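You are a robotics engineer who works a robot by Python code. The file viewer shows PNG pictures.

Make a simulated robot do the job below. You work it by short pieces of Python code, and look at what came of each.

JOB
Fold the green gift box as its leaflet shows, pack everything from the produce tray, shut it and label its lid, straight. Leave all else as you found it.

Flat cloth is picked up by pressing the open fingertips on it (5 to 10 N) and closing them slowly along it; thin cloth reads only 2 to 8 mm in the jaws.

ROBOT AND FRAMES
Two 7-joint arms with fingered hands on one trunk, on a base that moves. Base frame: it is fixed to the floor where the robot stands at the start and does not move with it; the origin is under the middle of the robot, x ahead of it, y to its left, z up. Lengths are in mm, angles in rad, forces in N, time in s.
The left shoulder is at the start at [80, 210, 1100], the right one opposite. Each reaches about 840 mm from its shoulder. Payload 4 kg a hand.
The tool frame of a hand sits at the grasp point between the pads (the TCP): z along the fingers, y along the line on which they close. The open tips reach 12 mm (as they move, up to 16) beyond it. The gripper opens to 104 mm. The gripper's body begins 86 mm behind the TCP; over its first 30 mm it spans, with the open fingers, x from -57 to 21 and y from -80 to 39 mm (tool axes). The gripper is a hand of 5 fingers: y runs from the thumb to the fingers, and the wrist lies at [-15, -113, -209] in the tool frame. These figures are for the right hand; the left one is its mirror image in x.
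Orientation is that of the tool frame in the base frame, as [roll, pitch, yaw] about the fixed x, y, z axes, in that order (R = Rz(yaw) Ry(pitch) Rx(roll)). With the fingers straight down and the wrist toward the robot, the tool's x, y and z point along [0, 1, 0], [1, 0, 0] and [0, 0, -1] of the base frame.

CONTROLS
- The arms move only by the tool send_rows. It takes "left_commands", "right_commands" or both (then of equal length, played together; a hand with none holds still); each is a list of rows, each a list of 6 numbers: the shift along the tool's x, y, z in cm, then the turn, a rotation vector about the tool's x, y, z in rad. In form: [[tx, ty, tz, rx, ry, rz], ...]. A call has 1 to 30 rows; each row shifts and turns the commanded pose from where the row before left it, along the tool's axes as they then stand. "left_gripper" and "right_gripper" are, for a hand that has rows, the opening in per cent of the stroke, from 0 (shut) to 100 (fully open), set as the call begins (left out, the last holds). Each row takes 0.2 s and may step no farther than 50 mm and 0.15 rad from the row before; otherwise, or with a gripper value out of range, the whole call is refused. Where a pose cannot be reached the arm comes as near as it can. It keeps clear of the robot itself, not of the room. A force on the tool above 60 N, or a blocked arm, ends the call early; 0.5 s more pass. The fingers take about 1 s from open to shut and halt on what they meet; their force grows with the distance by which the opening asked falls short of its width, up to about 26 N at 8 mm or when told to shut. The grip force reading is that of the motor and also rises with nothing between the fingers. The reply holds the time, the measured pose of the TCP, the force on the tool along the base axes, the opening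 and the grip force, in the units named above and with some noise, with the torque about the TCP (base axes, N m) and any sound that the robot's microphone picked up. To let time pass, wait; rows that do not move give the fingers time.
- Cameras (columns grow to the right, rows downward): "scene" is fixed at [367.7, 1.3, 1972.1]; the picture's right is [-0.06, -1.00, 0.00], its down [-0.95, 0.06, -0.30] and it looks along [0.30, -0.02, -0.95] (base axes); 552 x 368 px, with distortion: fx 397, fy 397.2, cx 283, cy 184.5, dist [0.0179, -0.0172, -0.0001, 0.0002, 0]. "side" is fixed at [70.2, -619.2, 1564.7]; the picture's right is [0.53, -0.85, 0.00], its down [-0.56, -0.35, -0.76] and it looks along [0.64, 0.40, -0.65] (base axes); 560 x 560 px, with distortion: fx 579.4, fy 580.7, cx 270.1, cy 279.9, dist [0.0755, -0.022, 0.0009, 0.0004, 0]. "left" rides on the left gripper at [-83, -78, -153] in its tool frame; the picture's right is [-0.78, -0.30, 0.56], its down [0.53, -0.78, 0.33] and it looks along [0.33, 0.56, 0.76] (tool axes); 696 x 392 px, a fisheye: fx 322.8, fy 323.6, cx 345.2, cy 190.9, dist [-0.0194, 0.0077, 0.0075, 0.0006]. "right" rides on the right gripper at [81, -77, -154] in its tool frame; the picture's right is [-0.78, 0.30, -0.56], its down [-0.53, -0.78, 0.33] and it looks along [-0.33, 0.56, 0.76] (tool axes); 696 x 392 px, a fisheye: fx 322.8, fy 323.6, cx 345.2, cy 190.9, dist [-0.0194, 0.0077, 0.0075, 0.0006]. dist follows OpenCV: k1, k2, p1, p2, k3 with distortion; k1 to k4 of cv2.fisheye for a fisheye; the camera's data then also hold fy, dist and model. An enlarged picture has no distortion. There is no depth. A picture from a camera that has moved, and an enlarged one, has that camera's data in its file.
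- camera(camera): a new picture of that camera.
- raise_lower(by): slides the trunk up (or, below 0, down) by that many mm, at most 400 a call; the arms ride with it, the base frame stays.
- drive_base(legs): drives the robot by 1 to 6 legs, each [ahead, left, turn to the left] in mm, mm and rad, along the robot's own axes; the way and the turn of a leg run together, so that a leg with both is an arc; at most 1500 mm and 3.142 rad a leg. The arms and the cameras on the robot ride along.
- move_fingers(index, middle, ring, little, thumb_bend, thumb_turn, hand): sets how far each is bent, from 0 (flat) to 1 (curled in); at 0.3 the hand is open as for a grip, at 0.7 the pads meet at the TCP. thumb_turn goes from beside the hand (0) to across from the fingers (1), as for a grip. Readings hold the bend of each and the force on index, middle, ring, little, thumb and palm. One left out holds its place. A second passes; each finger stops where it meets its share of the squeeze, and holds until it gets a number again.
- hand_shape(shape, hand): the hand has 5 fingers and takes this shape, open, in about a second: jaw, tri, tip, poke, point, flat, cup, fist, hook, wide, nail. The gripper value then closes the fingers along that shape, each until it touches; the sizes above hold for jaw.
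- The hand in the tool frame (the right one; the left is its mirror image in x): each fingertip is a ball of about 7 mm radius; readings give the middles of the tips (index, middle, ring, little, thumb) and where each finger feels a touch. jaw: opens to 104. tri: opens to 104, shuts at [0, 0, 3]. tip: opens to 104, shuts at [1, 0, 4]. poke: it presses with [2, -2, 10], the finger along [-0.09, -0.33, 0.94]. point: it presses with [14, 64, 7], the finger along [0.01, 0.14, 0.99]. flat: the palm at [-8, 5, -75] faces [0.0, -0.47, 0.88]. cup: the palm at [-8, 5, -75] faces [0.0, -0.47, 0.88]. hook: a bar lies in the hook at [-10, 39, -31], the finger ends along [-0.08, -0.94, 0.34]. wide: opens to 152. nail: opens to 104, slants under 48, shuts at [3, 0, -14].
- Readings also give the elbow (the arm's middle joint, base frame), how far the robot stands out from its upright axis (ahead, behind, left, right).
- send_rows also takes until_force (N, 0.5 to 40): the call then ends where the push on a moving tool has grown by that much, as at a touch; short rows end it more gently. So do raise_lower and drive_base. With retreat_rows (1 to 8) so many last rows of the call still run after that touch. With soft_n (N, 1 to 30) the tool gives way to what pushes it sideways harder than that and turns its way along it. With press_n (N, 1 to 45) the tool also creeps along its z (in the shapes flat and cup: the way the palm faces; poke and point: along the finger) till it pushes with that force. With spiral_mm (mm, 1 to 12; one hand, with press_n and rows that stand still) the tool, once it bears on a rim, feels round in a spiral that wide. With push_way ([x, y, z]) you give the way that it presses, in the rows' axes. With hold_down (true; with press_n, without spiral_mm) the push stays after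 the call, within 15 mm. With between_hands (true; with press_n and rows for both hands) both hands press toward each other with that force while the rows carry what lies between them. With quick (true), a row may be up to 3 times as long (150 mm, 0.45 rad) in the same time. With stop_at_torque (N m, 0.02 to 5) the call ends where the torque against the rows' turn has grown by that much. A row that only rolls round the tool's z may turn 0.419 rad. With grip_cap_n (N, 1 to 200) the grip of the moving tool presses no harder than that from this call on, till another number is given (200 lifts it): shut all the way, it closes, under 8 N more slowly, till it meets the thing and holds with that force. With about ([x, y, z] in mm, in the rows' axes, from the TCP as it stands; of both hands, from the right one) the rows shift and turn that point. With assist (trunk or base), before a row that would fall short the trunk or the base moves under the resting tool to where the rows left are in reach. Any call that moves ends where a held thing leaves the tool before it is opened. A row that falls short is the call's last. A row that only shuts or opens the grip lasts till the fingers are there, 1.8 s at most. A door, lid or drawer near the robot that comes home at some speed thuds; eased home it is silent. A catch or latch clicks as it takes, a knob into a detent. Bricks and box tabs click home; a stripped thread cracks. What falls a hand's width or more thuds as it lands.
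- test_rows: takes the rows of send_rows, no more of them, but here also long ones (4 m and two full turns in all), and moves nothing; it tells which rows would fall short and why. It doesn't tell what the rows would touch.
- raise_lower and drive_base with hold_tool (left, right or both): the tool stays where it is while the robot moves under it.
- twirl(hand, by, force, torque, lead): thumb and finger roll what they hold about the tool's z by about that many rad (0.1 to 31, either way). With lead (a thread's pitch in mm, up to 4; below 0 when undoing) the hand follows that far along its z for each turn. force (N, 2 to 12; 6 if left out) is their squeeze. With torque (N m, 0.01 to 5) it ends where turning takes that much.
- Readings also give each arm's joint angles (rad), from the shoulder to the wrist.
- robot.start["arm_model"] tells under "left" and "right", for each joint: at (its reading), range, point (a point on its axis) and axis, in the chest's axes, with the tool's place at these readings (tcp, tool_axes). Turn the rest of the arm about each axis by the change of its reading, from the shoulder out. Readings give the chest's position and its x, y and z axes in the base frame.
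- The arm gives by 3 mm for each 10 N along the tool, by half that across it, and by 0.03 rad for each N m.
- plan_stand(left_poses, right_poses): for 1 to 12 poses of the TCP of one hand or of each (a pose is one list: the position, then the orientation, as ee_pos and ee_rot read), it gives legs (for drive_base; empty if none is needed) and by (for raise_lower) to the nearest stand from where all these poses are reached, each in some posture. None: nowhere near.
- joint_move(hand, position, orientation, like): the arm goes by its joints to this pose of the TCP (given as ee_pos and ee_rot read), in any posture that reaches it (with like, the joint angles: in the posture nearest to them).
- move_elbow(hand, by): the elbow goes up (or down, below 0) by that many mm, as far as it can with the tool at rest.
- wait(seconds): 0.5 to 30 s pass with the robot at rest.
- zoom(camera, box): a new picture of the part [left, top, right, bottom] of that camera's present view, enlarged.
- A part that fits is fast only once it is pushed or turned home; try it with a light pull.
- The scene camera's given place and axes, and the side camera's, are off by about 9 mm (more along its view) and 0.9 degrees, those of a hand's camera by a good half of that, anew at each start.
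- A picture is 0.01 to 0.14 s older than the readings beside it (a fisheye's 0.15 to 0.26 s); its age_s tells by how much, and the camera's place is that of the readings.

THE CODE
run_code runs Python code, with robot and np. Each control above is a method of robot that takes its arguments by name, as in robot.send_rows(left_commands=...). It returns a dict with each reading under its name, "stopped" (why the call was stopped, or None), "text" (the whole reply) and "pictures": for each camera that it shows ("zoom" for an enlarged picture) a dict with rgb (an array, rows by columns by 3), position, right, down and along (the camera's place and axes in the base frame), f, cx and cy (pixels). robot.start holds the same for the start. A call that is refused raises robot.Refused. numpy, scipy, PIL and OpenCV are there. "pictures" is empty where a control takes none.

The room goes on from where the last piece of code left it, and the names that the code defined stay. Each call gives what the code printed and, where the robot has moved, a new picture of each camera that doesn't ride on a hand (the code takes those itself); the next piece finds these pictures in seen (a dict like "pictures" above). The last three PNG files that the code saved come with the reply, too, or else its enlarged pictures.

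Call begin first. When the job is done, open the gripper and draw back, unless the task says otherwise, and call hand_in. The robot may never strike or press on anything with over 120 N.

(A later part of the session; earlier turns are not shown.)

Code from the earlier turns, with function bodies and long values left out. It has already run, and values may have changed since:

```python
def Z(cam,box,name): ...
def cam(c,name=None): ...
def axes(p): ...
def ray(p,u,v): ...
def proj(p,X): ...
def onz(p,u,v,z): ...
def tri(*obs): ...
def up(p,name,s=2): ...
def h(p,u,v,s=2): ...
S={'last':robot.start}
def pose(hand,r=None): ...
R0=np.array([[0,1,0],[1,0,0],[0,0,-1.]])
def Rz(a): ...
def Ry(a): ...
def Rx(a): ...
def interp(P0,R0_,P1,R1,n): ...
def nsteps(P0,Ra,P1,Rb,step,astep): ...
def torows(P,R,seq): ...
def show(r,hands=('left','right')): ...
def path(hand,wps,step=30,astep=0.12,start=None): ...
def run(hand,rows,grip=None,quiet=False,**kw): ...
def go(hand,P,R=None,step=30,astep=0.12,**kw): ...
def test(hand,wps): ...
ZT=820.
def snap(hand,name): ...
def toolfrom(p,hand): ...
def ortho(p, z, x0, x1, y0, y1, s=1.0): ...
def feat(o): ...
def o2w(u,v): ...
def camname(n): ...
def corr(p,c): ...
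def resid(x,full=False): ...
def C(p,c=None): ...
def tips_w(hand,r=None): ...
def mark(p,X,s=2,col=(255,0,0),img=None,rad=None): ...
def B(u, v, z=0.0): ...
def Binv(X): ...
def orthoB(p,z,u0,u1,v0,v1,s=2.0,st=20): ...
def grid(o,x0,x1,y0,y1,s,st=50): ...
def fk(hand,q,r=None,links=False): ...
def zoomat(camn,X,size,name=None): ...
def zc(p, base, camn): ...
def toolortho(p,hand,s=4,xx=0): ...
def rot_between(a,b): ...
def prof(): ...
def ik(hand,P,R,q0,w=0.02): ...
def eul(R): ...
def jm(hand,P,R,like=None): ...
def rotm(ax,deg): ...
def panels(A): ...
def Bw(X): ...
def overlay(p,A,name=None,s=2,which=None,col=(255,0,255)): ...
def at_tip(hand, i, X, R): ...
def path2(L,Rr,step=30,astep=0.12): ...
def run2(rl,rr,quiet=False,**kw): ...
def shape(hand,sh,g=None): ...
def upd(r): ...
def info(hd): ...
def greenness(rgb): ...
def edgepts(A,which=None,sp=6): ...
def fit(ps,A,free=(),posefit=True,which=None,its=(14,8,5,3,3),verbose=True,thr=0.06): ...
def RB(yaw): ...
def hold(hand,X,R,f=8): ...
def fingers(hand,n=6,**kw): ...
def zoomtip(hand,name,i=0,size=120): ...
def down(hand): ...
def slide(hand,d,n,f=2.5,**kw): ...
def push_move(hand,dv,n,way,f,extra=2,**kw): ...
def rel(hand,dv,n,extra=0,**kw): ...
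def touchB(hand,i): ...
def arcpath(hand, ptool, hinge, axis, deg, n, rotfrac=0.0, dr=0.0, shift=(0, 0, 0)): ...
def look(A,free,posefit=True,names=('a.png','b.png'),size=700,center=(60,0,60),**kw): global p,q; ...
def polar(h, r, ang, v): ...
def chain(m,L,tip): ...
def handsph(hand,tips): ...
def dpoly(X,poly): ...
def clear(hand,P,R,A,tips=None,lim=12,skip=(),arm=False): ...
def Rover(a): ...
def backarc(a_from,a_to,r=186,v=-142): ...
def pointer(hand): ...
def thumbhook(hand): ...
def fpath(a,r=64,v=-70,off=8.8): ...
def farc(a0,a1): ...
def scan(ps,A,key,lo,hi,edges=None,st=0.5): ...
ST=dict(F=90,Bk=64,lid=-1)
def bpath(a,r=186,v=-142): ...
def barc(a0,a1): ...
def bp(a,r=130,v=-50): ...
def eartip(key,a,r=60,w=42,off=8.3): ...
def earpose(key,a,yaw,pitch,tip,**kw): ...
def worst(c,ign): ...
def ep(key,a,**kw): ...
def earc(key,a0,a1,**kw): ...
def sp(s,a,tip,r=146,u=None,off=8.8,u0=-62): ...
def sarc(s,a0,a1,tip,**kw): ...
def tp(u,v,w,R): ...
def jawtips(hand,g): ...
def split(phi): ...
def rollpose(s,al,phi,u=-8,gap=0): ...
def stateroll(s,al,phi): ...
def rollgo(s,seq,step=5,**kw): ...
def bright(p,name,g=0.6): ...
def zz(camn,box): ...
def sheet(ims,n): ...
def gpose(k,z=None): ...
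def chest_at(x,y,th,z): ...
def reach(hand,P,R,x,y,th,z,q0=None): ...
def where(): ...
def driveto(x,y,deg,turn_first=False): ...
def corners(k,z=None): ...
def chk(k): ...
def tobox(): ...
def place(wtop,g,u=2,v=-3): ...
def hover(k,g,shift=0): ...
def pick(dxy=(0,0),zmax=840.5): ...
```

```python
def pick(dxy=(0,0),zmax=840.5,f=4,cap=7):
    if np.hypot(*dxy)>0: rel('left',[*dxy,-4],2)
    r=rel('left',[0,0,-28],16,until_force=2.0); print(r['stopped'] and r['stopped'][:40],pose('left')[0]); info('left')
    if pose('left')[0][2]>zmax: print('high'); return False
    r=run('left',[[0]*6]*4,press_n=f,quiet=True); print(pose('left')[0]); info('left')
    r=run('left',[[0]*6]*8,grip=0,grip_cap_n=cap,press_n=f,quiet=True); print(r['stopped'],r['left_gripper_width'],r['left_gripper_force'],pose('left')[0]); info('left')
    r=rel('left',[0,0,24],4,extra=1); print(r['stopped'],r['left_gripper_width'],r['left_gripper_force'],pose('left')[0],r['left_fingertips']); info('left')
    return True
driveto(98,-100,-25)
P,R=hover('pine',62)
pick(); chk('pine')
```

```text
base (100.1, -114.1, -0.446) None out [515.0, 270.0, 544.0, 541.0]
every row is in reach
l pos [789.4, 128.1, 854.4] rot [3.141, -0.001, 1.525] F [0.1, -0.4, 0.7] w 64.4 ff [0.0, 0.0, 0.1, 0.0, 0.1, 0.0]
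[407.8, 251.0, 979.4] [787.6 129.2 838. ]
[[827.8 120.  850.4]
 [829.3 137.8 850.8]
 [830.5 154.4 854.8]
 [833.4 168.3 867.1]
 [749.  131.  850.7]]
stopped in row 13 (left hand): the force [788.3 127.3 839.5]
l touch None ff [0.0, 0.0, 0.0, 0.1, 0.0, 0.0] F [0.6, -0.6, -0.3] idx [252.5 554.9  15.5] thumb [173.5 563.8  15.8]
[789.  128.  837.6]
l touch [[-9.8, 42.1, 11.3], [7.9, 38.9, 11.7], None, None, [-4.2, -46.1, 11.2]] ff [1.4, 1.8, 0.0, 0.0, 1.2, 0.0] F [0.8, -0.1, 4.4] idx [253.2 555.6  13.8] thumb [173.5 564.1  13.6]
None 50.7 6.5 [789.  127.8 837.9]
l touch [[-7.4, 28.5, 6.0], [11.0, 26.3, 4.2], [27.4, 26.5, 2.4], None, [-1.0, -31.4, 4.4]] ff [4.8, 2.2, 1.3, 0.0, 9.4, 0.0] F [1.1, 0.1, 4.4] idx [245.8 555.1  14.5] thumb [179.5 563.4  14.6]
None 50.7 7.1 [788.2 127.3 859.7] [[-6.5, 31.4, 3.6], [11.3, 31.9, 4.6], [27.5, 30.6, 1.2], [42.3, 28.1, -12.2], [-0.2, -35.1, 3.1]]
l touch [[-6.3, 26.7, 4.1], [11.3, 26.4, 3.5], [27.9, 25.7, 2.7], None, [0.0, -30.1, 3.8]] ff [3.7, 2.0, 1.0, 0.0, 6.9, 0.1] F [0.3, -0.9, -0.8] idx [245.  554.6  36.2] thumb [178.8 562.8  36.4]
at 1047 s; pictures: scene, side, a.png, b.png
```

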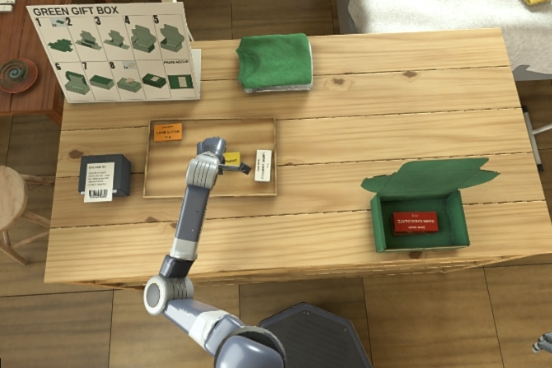

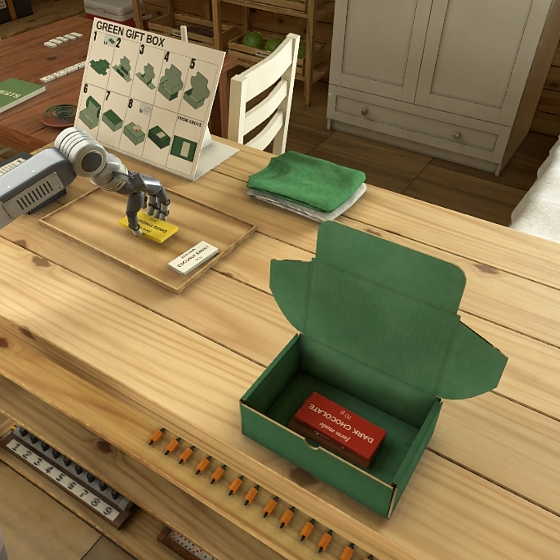

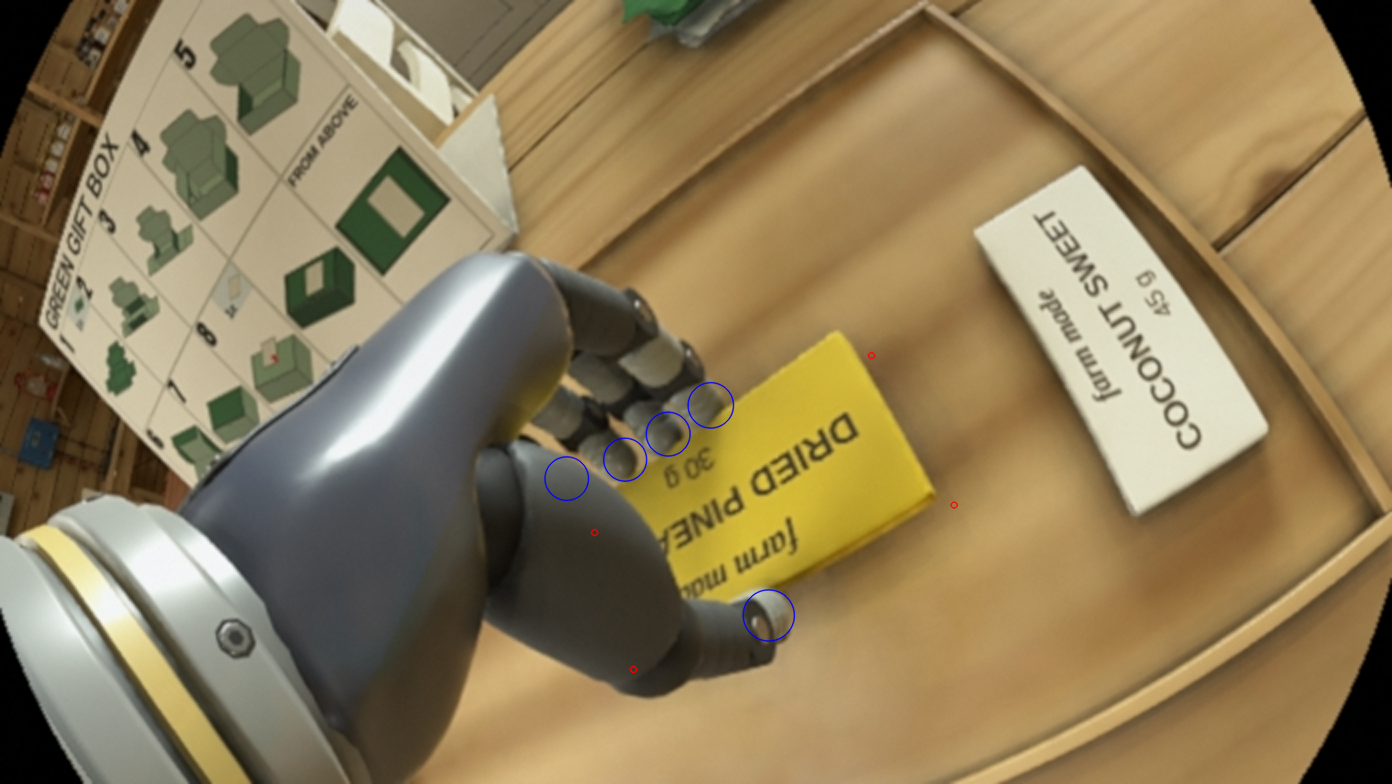

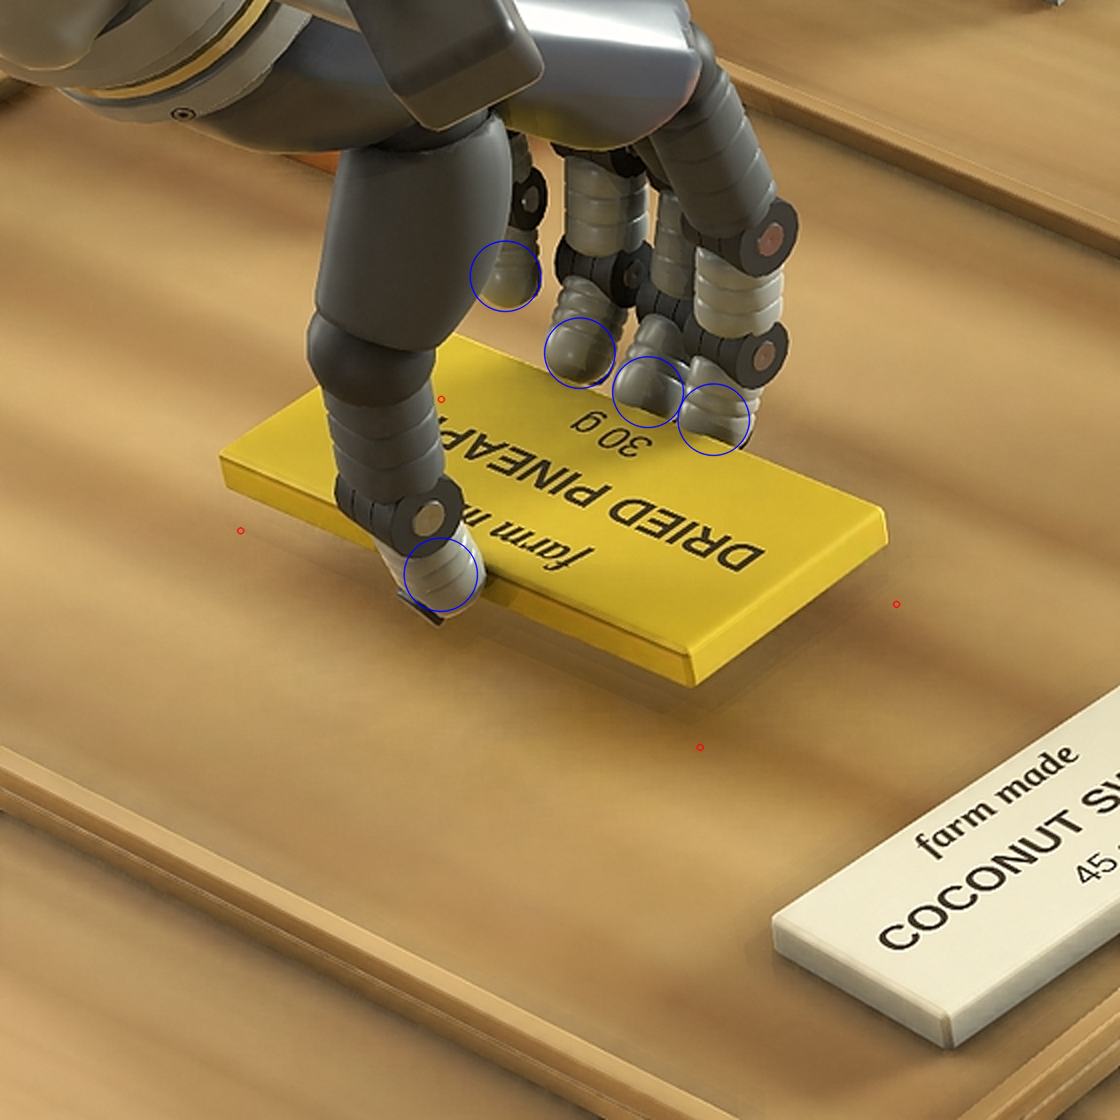

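```python
def tobox():
    x,y,h=where(); Rb=Rz(np.degrees(h)); P,R=pose('left')
    r=run('left',path('left',[(np.array([P[0],P[1],875.]),R),(np.array([x,y,0])+Rb@[470,265,875],Rb@R0)],25,0.1),quiet=True); print(r['stopped'],r['left_gripper_width'],r['left_elbow'])
    if r['stopped']: return False
    r=driveto(86,-450,0,turn_first=True); print(r['left_gripper_width'],pose('left')[0]); info('left')
    return not r['stopped']
def place(wtop,g,u=2,v=-3):
    P,R=pose('left')
    r=run('left',path('left',[(np.array([P[0],P[1],ZT+112]),R),(B(0,v,112),RB(0)),(B(u,v,wtop+12+8),RB(0))],22,0.1),quiet=True); print(r['stopped'],r['left_elbow'],r['left_gripper_width'])
    if r['stopped']: return r
    r=rel('left',[0,0,-16],8,until_force=1.8); print(r['stopped'] and r['stopped'][:50],Binv(pose('left')[0]).round(1)); info('left')
    r=run('left',[[0]*6]*5,grip=g,quiet=True); print(r['left_gripper_width']); info('left')
    r=rel('left',[0,0,16],4)
    P,R=pose('left'); r=go('left',B(0,v,170),RB(0),step=15,quiet=True); print(r['stopped'])
    r=go('left',np.array([530,-200,990.]),RB(-10),quiet=True)
    return r
if tobox(): place(22.5,64)
p=zoomat('scene',B(0,0,40),330,'a.png'); q=zoomat('side',B(0,0,40),330,'b.png')
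```

```text
None 50.2 [406.6, 213.4, 947.1]
base (88.9, -448.4, 0.011) None out [541.0, 270.0, 502.0, 542.0]
50.1 [ 561.5 -187.3  874.6]
l touch [[-5.7, 26.5, 4.3], [10.7, 25.6, 4.2], [27.0, 26.0, 6.3], None, [-0.9, -29.2, 3.5]] ff [4.3, 2.1, 0.4, 0.0, 6.4, 0.1] F [0.0, -0.8, -0.3] idx [ 27.  236.2  51.1] thumb [-39.3 238.7  51.9]
None [390.6, -136.5, 979.2] 49.6
stopped in row 3 (left hand): the force on the too [ 5.4 -1.4 43.3]
l touch [[-8.3, 28.3, 11.9], [12.2, 29.8, 12.5], None, None, [0.5, -25.0, 3.3]] ff [3.3, 4.0, 0.0, 0.1, 5.7, 0.0] F [-1.1, 0.4, 1.9] idx [34.7 -7.2 39.6] thumb [-26.2  -1.6  40.7]
66.7
l touch None ff [0.0, 0.1, 0.1, 0.0, 0.0, 0.1] F [-0.3, 0.3, 0.2] idx [44.1 -8.9 37.7] thumb [-37.3  -2.3  38.3]
None
at 1068 s; pictures: scene, side, a.png, b.png
```

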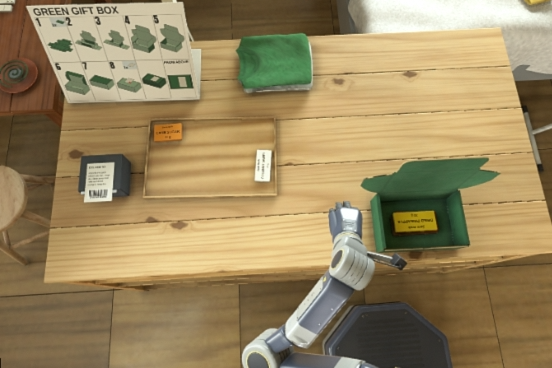

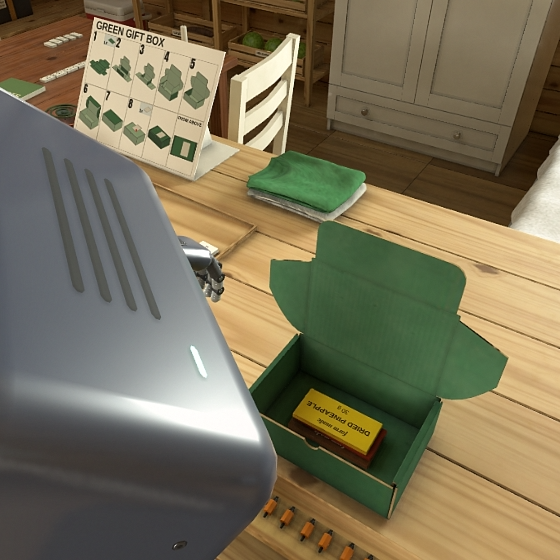

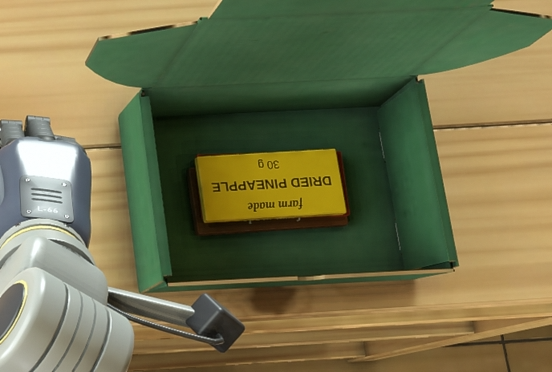

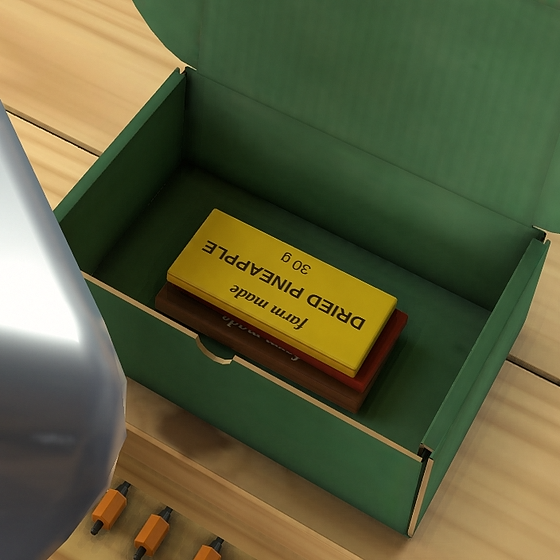

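```python
r=shape('left','tri',62); r=run('left',[[0]*6]*8,quiet=True); print(r['left_fingertips'],r['left_bend'],r['left_gripper_width'])
print(clear('left',B(2,0,43),RB(0),ST,lim=15,skip=('base',)))
driveto(98,130,-25)
P,R=hover('sugar',63,shift=-5); chk('sugar')
```

```text
[[-8.0, 38.7, 4.0], [9.3, 40.3, 3.7], [25.7, -6.8, -54.8], [36.4, -8.0, -62.5], [-0.3, -40.8, 3.2]] [0.45, 0.45, 0.95, 0.96, 0.45, 0.99] 65.1
{'middle1-Bk': 11, 'middle2-Bk': 11, 'middle1-lid': 11, 'middle2-lid': 11}
base (98.7, 104.9, -0.427) None out [514.0, 270.0, 543.0, 541.0]
every row is in reach
l pos [897.4, 290.5, 856.1] rot [3.141, 0.002, 1.572] F [0.0, -0.1, -1.3] w 65.8 ff [0.0, 0.1, 0.2, 0.0, 0.0, 0.0]
[498.5, 401.4, 1027.7] [896.4 289.8 838. ]
[[937.6 283.2 851.6]
 [937.7 299.8 852.4]
 [890.5 316.3 910.8]
 [889.3 327.  918.5]
 [856.6 290.1 852.9]]
at 1083 s; pictures: scene, side, a.png, b.png
```

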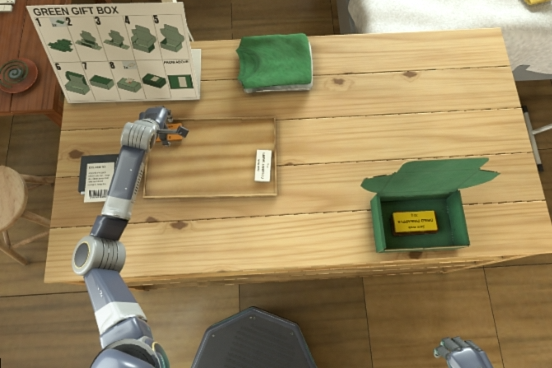

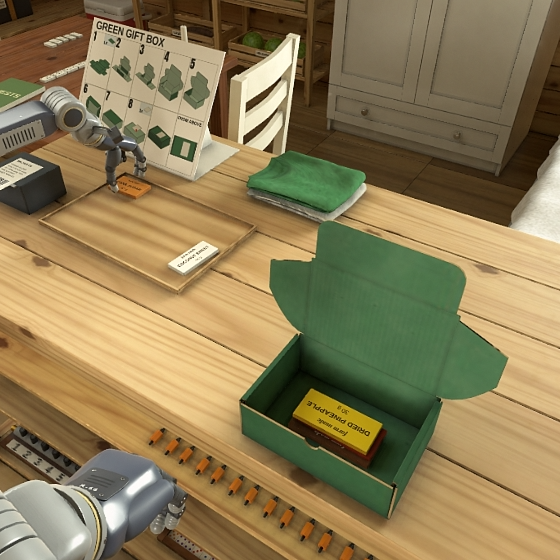

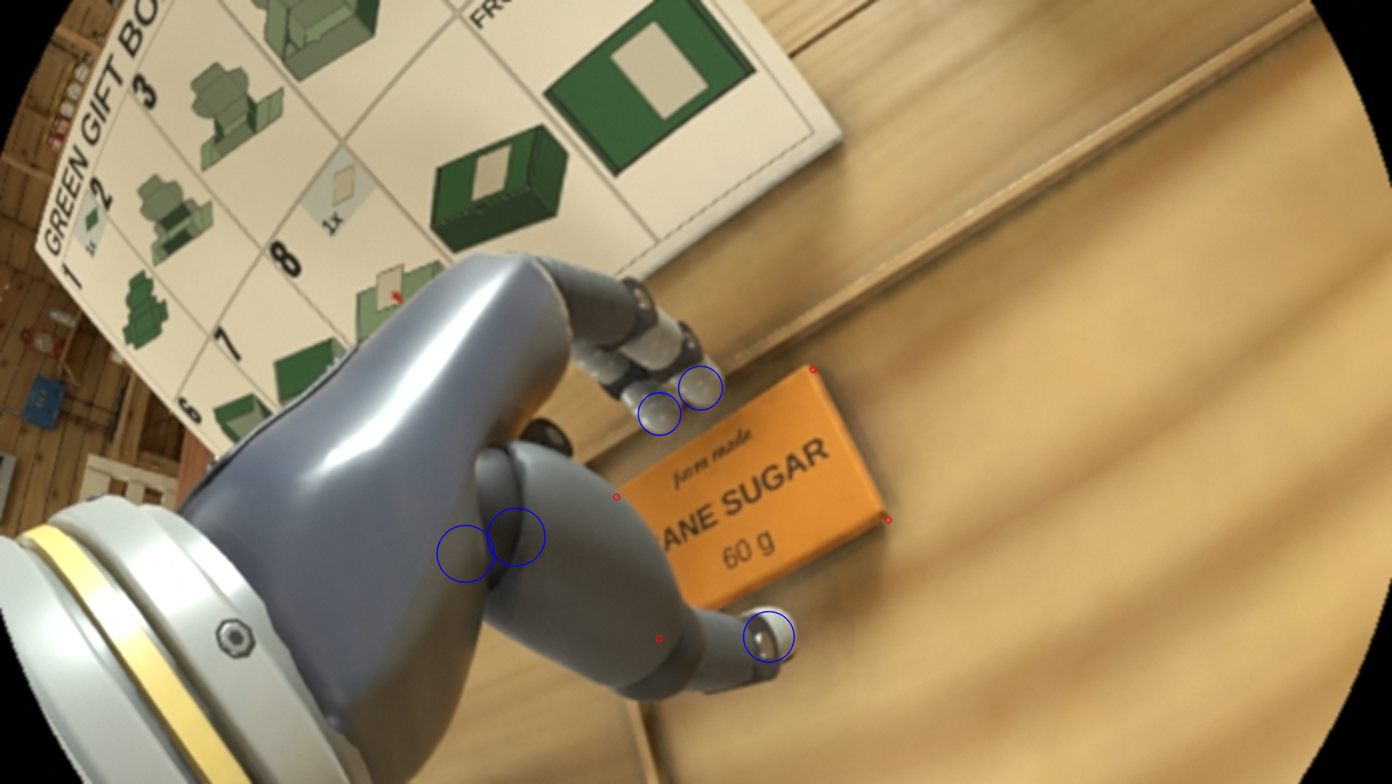

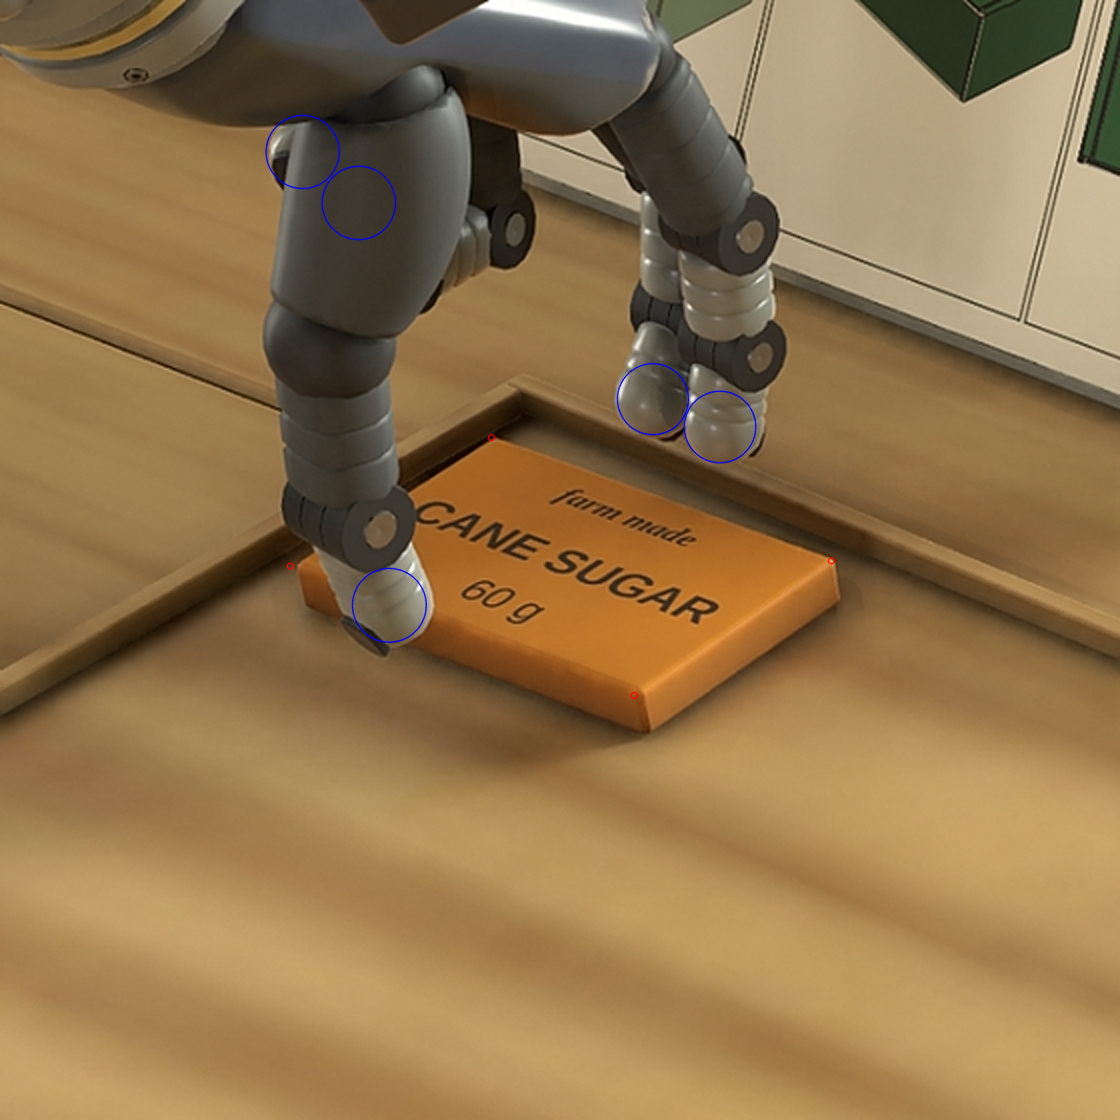

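```python
pick((-1.5,1.8)); chk('sugar')
```

```text
stopped in row 11 (left hand): the force [896.9 290.5 837.9]
l touch None ff [0.1, 0.2, 0.0, 0.0, 0.0, 0.0] F [-0.3, -0.1, 0.0] idx [358.6 721.8  13.4] thumb [277.5 726.5  14.7]
[897.3 290.4 837.7]
l touch [None, [10.9, 39.6, 12.4], None, None, None] ff [0.0, 4.1, 0.0, 0.0, 0.2, 0.0] F [-1.2, 2.8, 4.1] idx [358.9 720.5  13.7] thumb [277.9 726.4  14.2]
None 50.5 7.0 [896.4 291.6 837.5]
l touch [[-10.7, 27.0, 4.9], [9.6, 26.9, 5.0], None, None, [-0.8, -31.6, 5.0]] ff [4.3, 3.5, 0.1, 0.0, 9.0, 0.0] F [-0.3, 0.0, 3.9] idx [349.  721.2  13.2] thumb [283.  727.6  14.3]
None 50.8 6.9 [898.1 289.3 860.2] [[-8.8, 31.0, 4.3], [9.0, 31.7, 3.2], [25.3, -5.4, -65.2], [36.5, -5.8, -69.9], [-0.4, -34.7, 3.2]]
l touch [[-8.5, 25.9, 4.0], [8.9, 25.7, 4.3], None, None, [0.6, -28.8, 3.3]] ff [3.6, 3.0, 0.1, 0.0, 6.6, 0.0] F [-0.2, -0.3, -1.6] idx [350.7 718.9  35.9] thumb [284.8 725.3  37. ]
at 1091 s; pictures: scene, side, a.png, b.png
```

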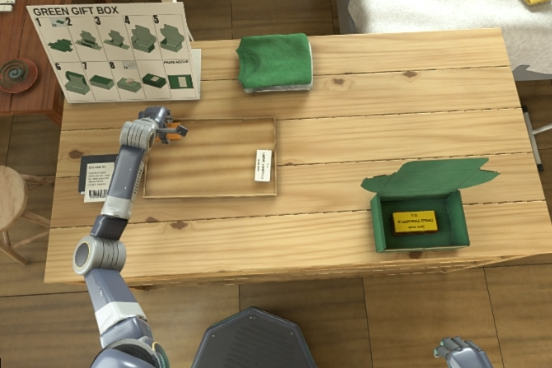

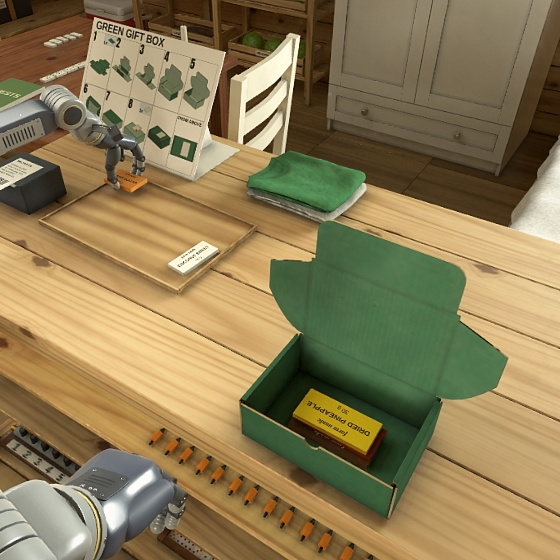

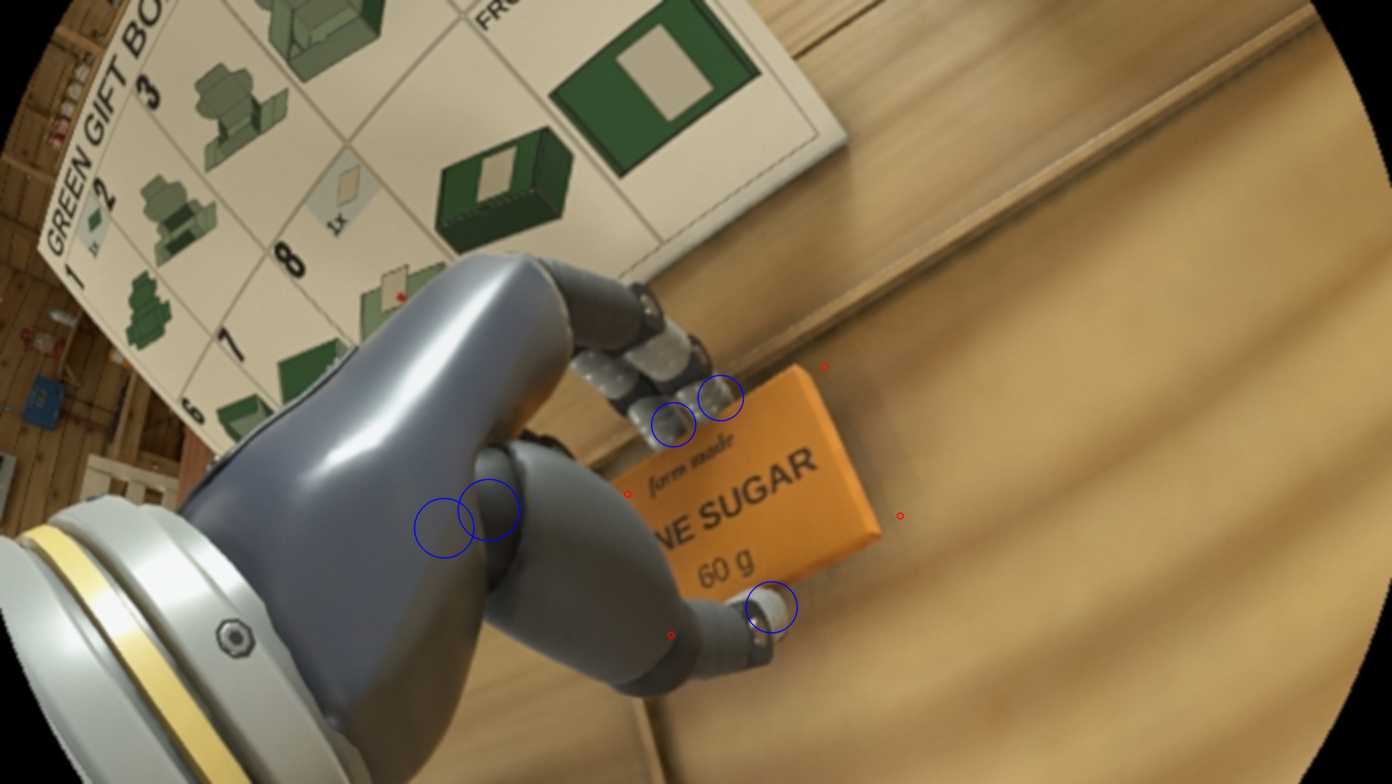

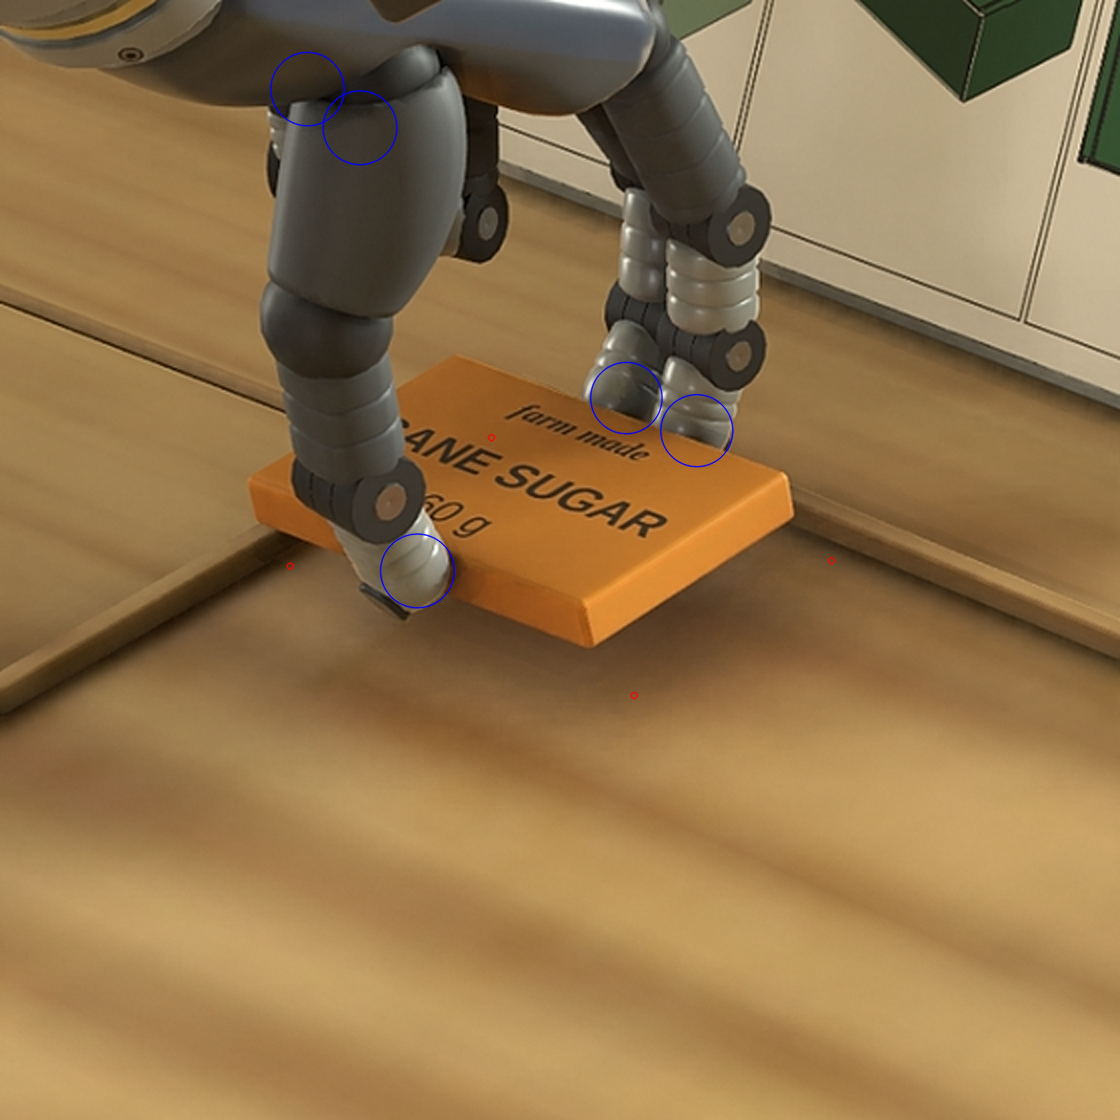

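```python
if tobox(): place(31.5,64,u=3,v=0)
p=zoomat('scene',B(0,0,40),330,'a.png'); q=zoomat('side',B(0,0,40),330,'b.png')
```

```text
None 50.8 [387.7, 439.1, 945.2]
base (83.3, -430.5, -0.004) None out [537.0, 270.0, 501.0, 542.0]
49.4 [ 554.2 -167.8  872.9]
l touch [[-9.7, 25.2, 4.4], [9.1, 26.3, 3.0], None, None, [0.3, -29.0, 3.0]] ff [3.6, 2.9, 0.0, 0.0, 6.7, 0.0] F [0.3, -0.9, -0.1] idx [ 18.8 252.8  48.8] thumb [-46.2 260.   50.2]
None [399.5, -131.4, 981.0] 49.0
stopped in row 5 (left hand): the force on the too [ 2.2 -1.1 44.8]
l touch [[-9.2, 26.4, 5.4], [7.9, 25.4, 2.6], None, None, [-0.2, -28.6, 2.7]] ff [3.6, 2.9, 0.0, 0.0, 6.4, 0.0] F [1.0, -0.4, 0.8] idx [ 33.2 -10.   40.5] thumb [-31.6  -1.1  42.4]
65.2
l touch None ff [0.0, 0.0, 0.1, 0.0, 0.1, 0.0] F [0.0, 0.1, 0.0] idx [ 42.  -10.1  41.5] thumb [-38.7  -1.3  41.9]
None
at 1113 s; pictures: scene, side, a.png, b.png
```

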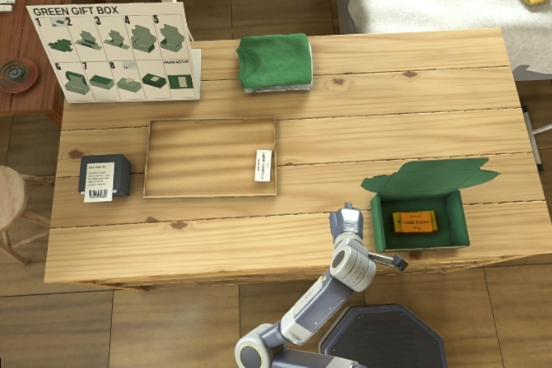

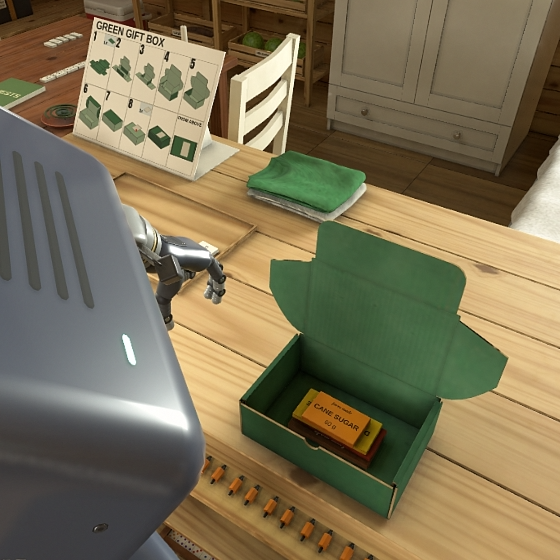

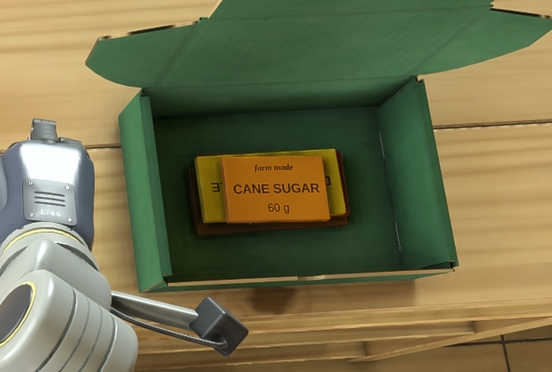

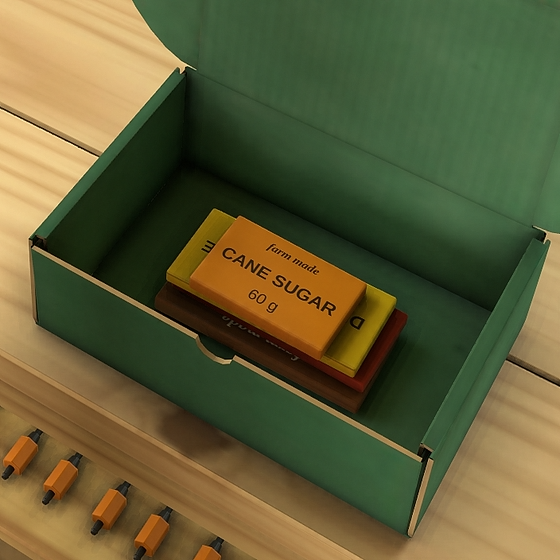

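```python
driveto(98,-70,-25)
_gp=gpose
def gpose(k,z=None):
    P,R=_gp(k,z); return P+R@np.array([3.,0,0]),R
P,R=hover('coco',54,shift=-6.8); chk('coco')
```

```text
base (97.8, -71.9, -0.444) None out [516.0, 270.0, 540.0, 541.0]
every row is in reach
l pos [772.0, 10.9, 856.0] rot [3.14, -0.001, -0.121] F [-0.6, 0.0, 0.7] w 55.9 ff [0.0, 0.0, 0.0, 0.1, 0.0, 0.1]
[510.5, 194.7, 1031.7] [773.6  10.2 838. ]
[[759.5 -23.7 851.3]
 [776.5 -24.7 852.5]
 [798.1  14.6 911.6]
 [809.   14.3 918.2]
 [776.5  46.2 853.2]]
at 1122 s; pictures: scene, side, a.png, b.png
```

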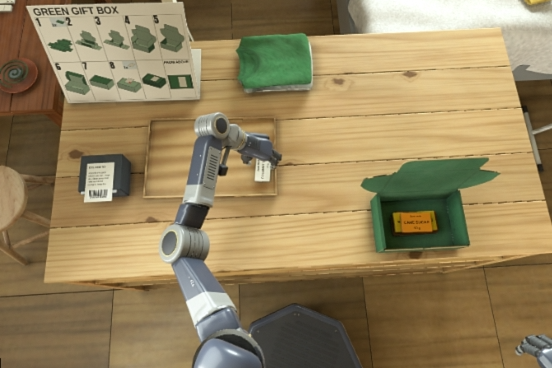

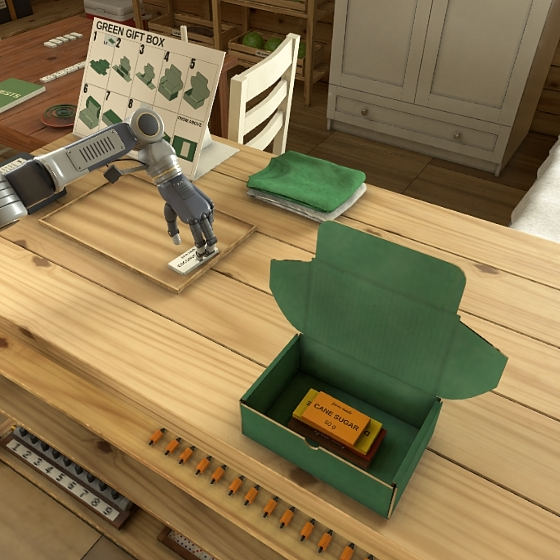

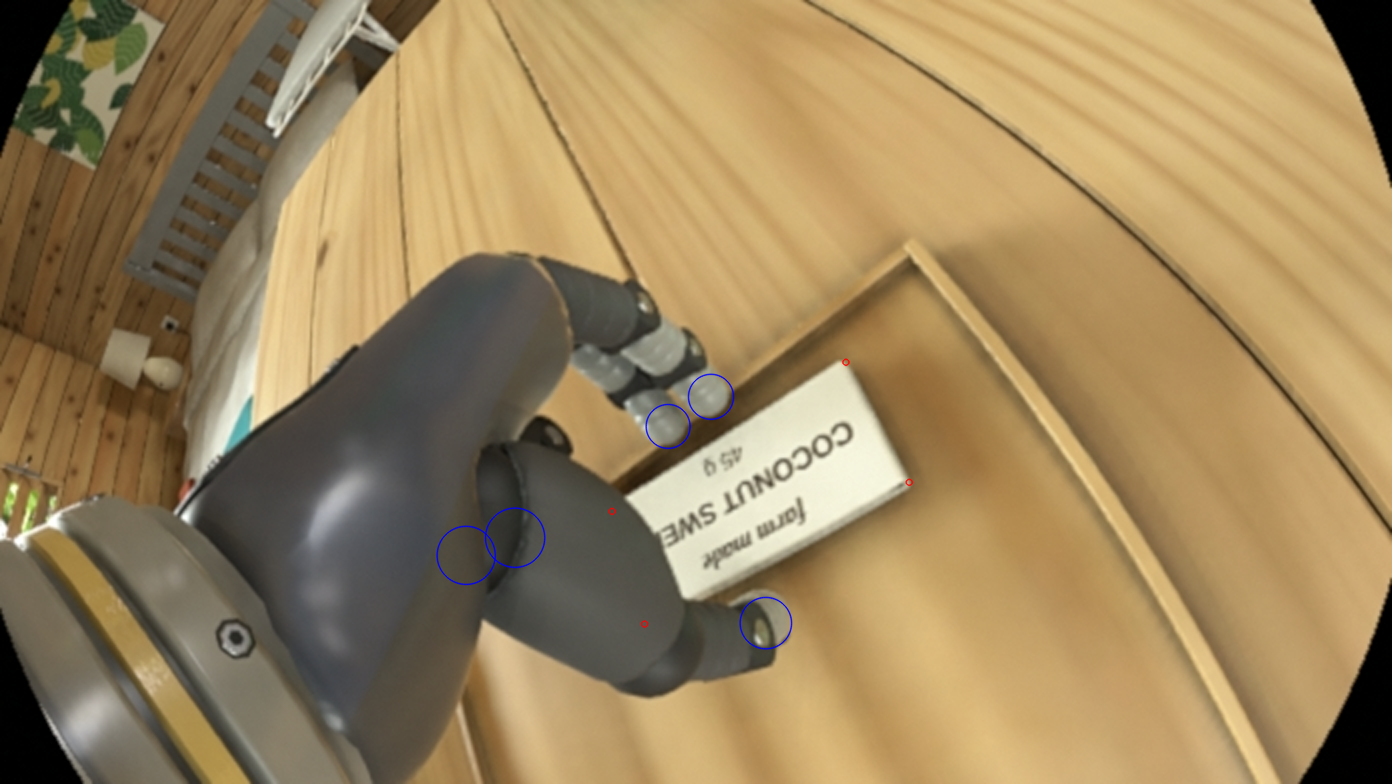

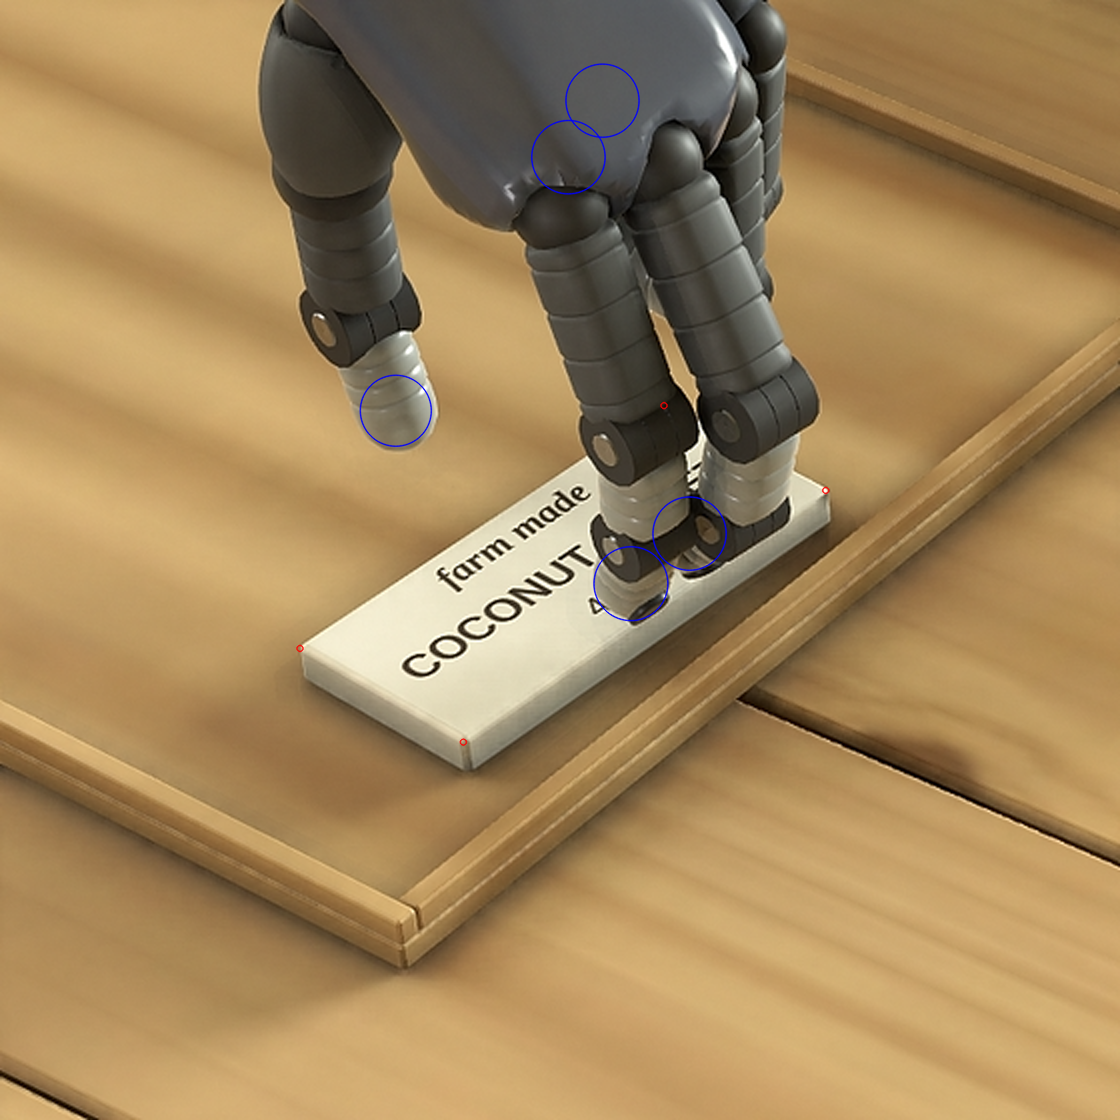

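```python
ok=pick((1.0,-0.2),zmax=839.8,cap=6); chk('coco')
```

```text
stopped in row 11 (left hand): the force [773.7   9.5 838.7]
l touch [None, [9.2, 41.2, 6.1], None, None, None] ff [0.0, 0.9, 0.0, 0.1, 0.1, 0.0] F [1.2, 1.3, 1.1] idx [190.6 409.2  14.5] thumb [206.  479.3  15.9]
[773.5   9.8 837.4]
l touch [None, [9.6, 40.7, 6.6], None, None, [-4.1, -39.8, 12.6]] ff [0.0, 4.5, 0.0, 0.1, 0.7, 0.0] F [0.2, 2.3, 4.9] idx [190.  410.6  13.6] thumb [205.7 479.6  14.5]
None 39.9 5.8 [773.1   8.9 838.6]
l touch [[-7.6, 21.6, 4.2], [10.2, 22.2, 5.8], None, None, [-1.7, -27.1, 6.1]] ff [3.0, 3.7, 0.0, 0.0, 8.6, 0.0] F [-0.4, -0.1, 3.1] idx [191.6 417.2  14.6] thumb [205.  473.5  15.9]
None 39.9 5.7 [773.9   7.7 859.4] [[-7.7, 26.9, 4.0], [8.6, 26.4, 3.2], [25.8, -4.7, -65.4], [37.3, -6.1, -70.3], [0.3, -30.4, 2.7]]
l touch [[-8.6, 19.2, 3.4], [8.9, 21.0, 3.7], None, None, [0.2, -24.0, 3.3]] ff [2.8, 2.8, 0.1, 0.1, 5.7, 0.0] F [-0.2, 0.3, -0.2] idx [192.4 416.   35.4] thumb [205.8 472.3  36.7]
at 1130 s; pictures: scene, side, a.png, b.png
```

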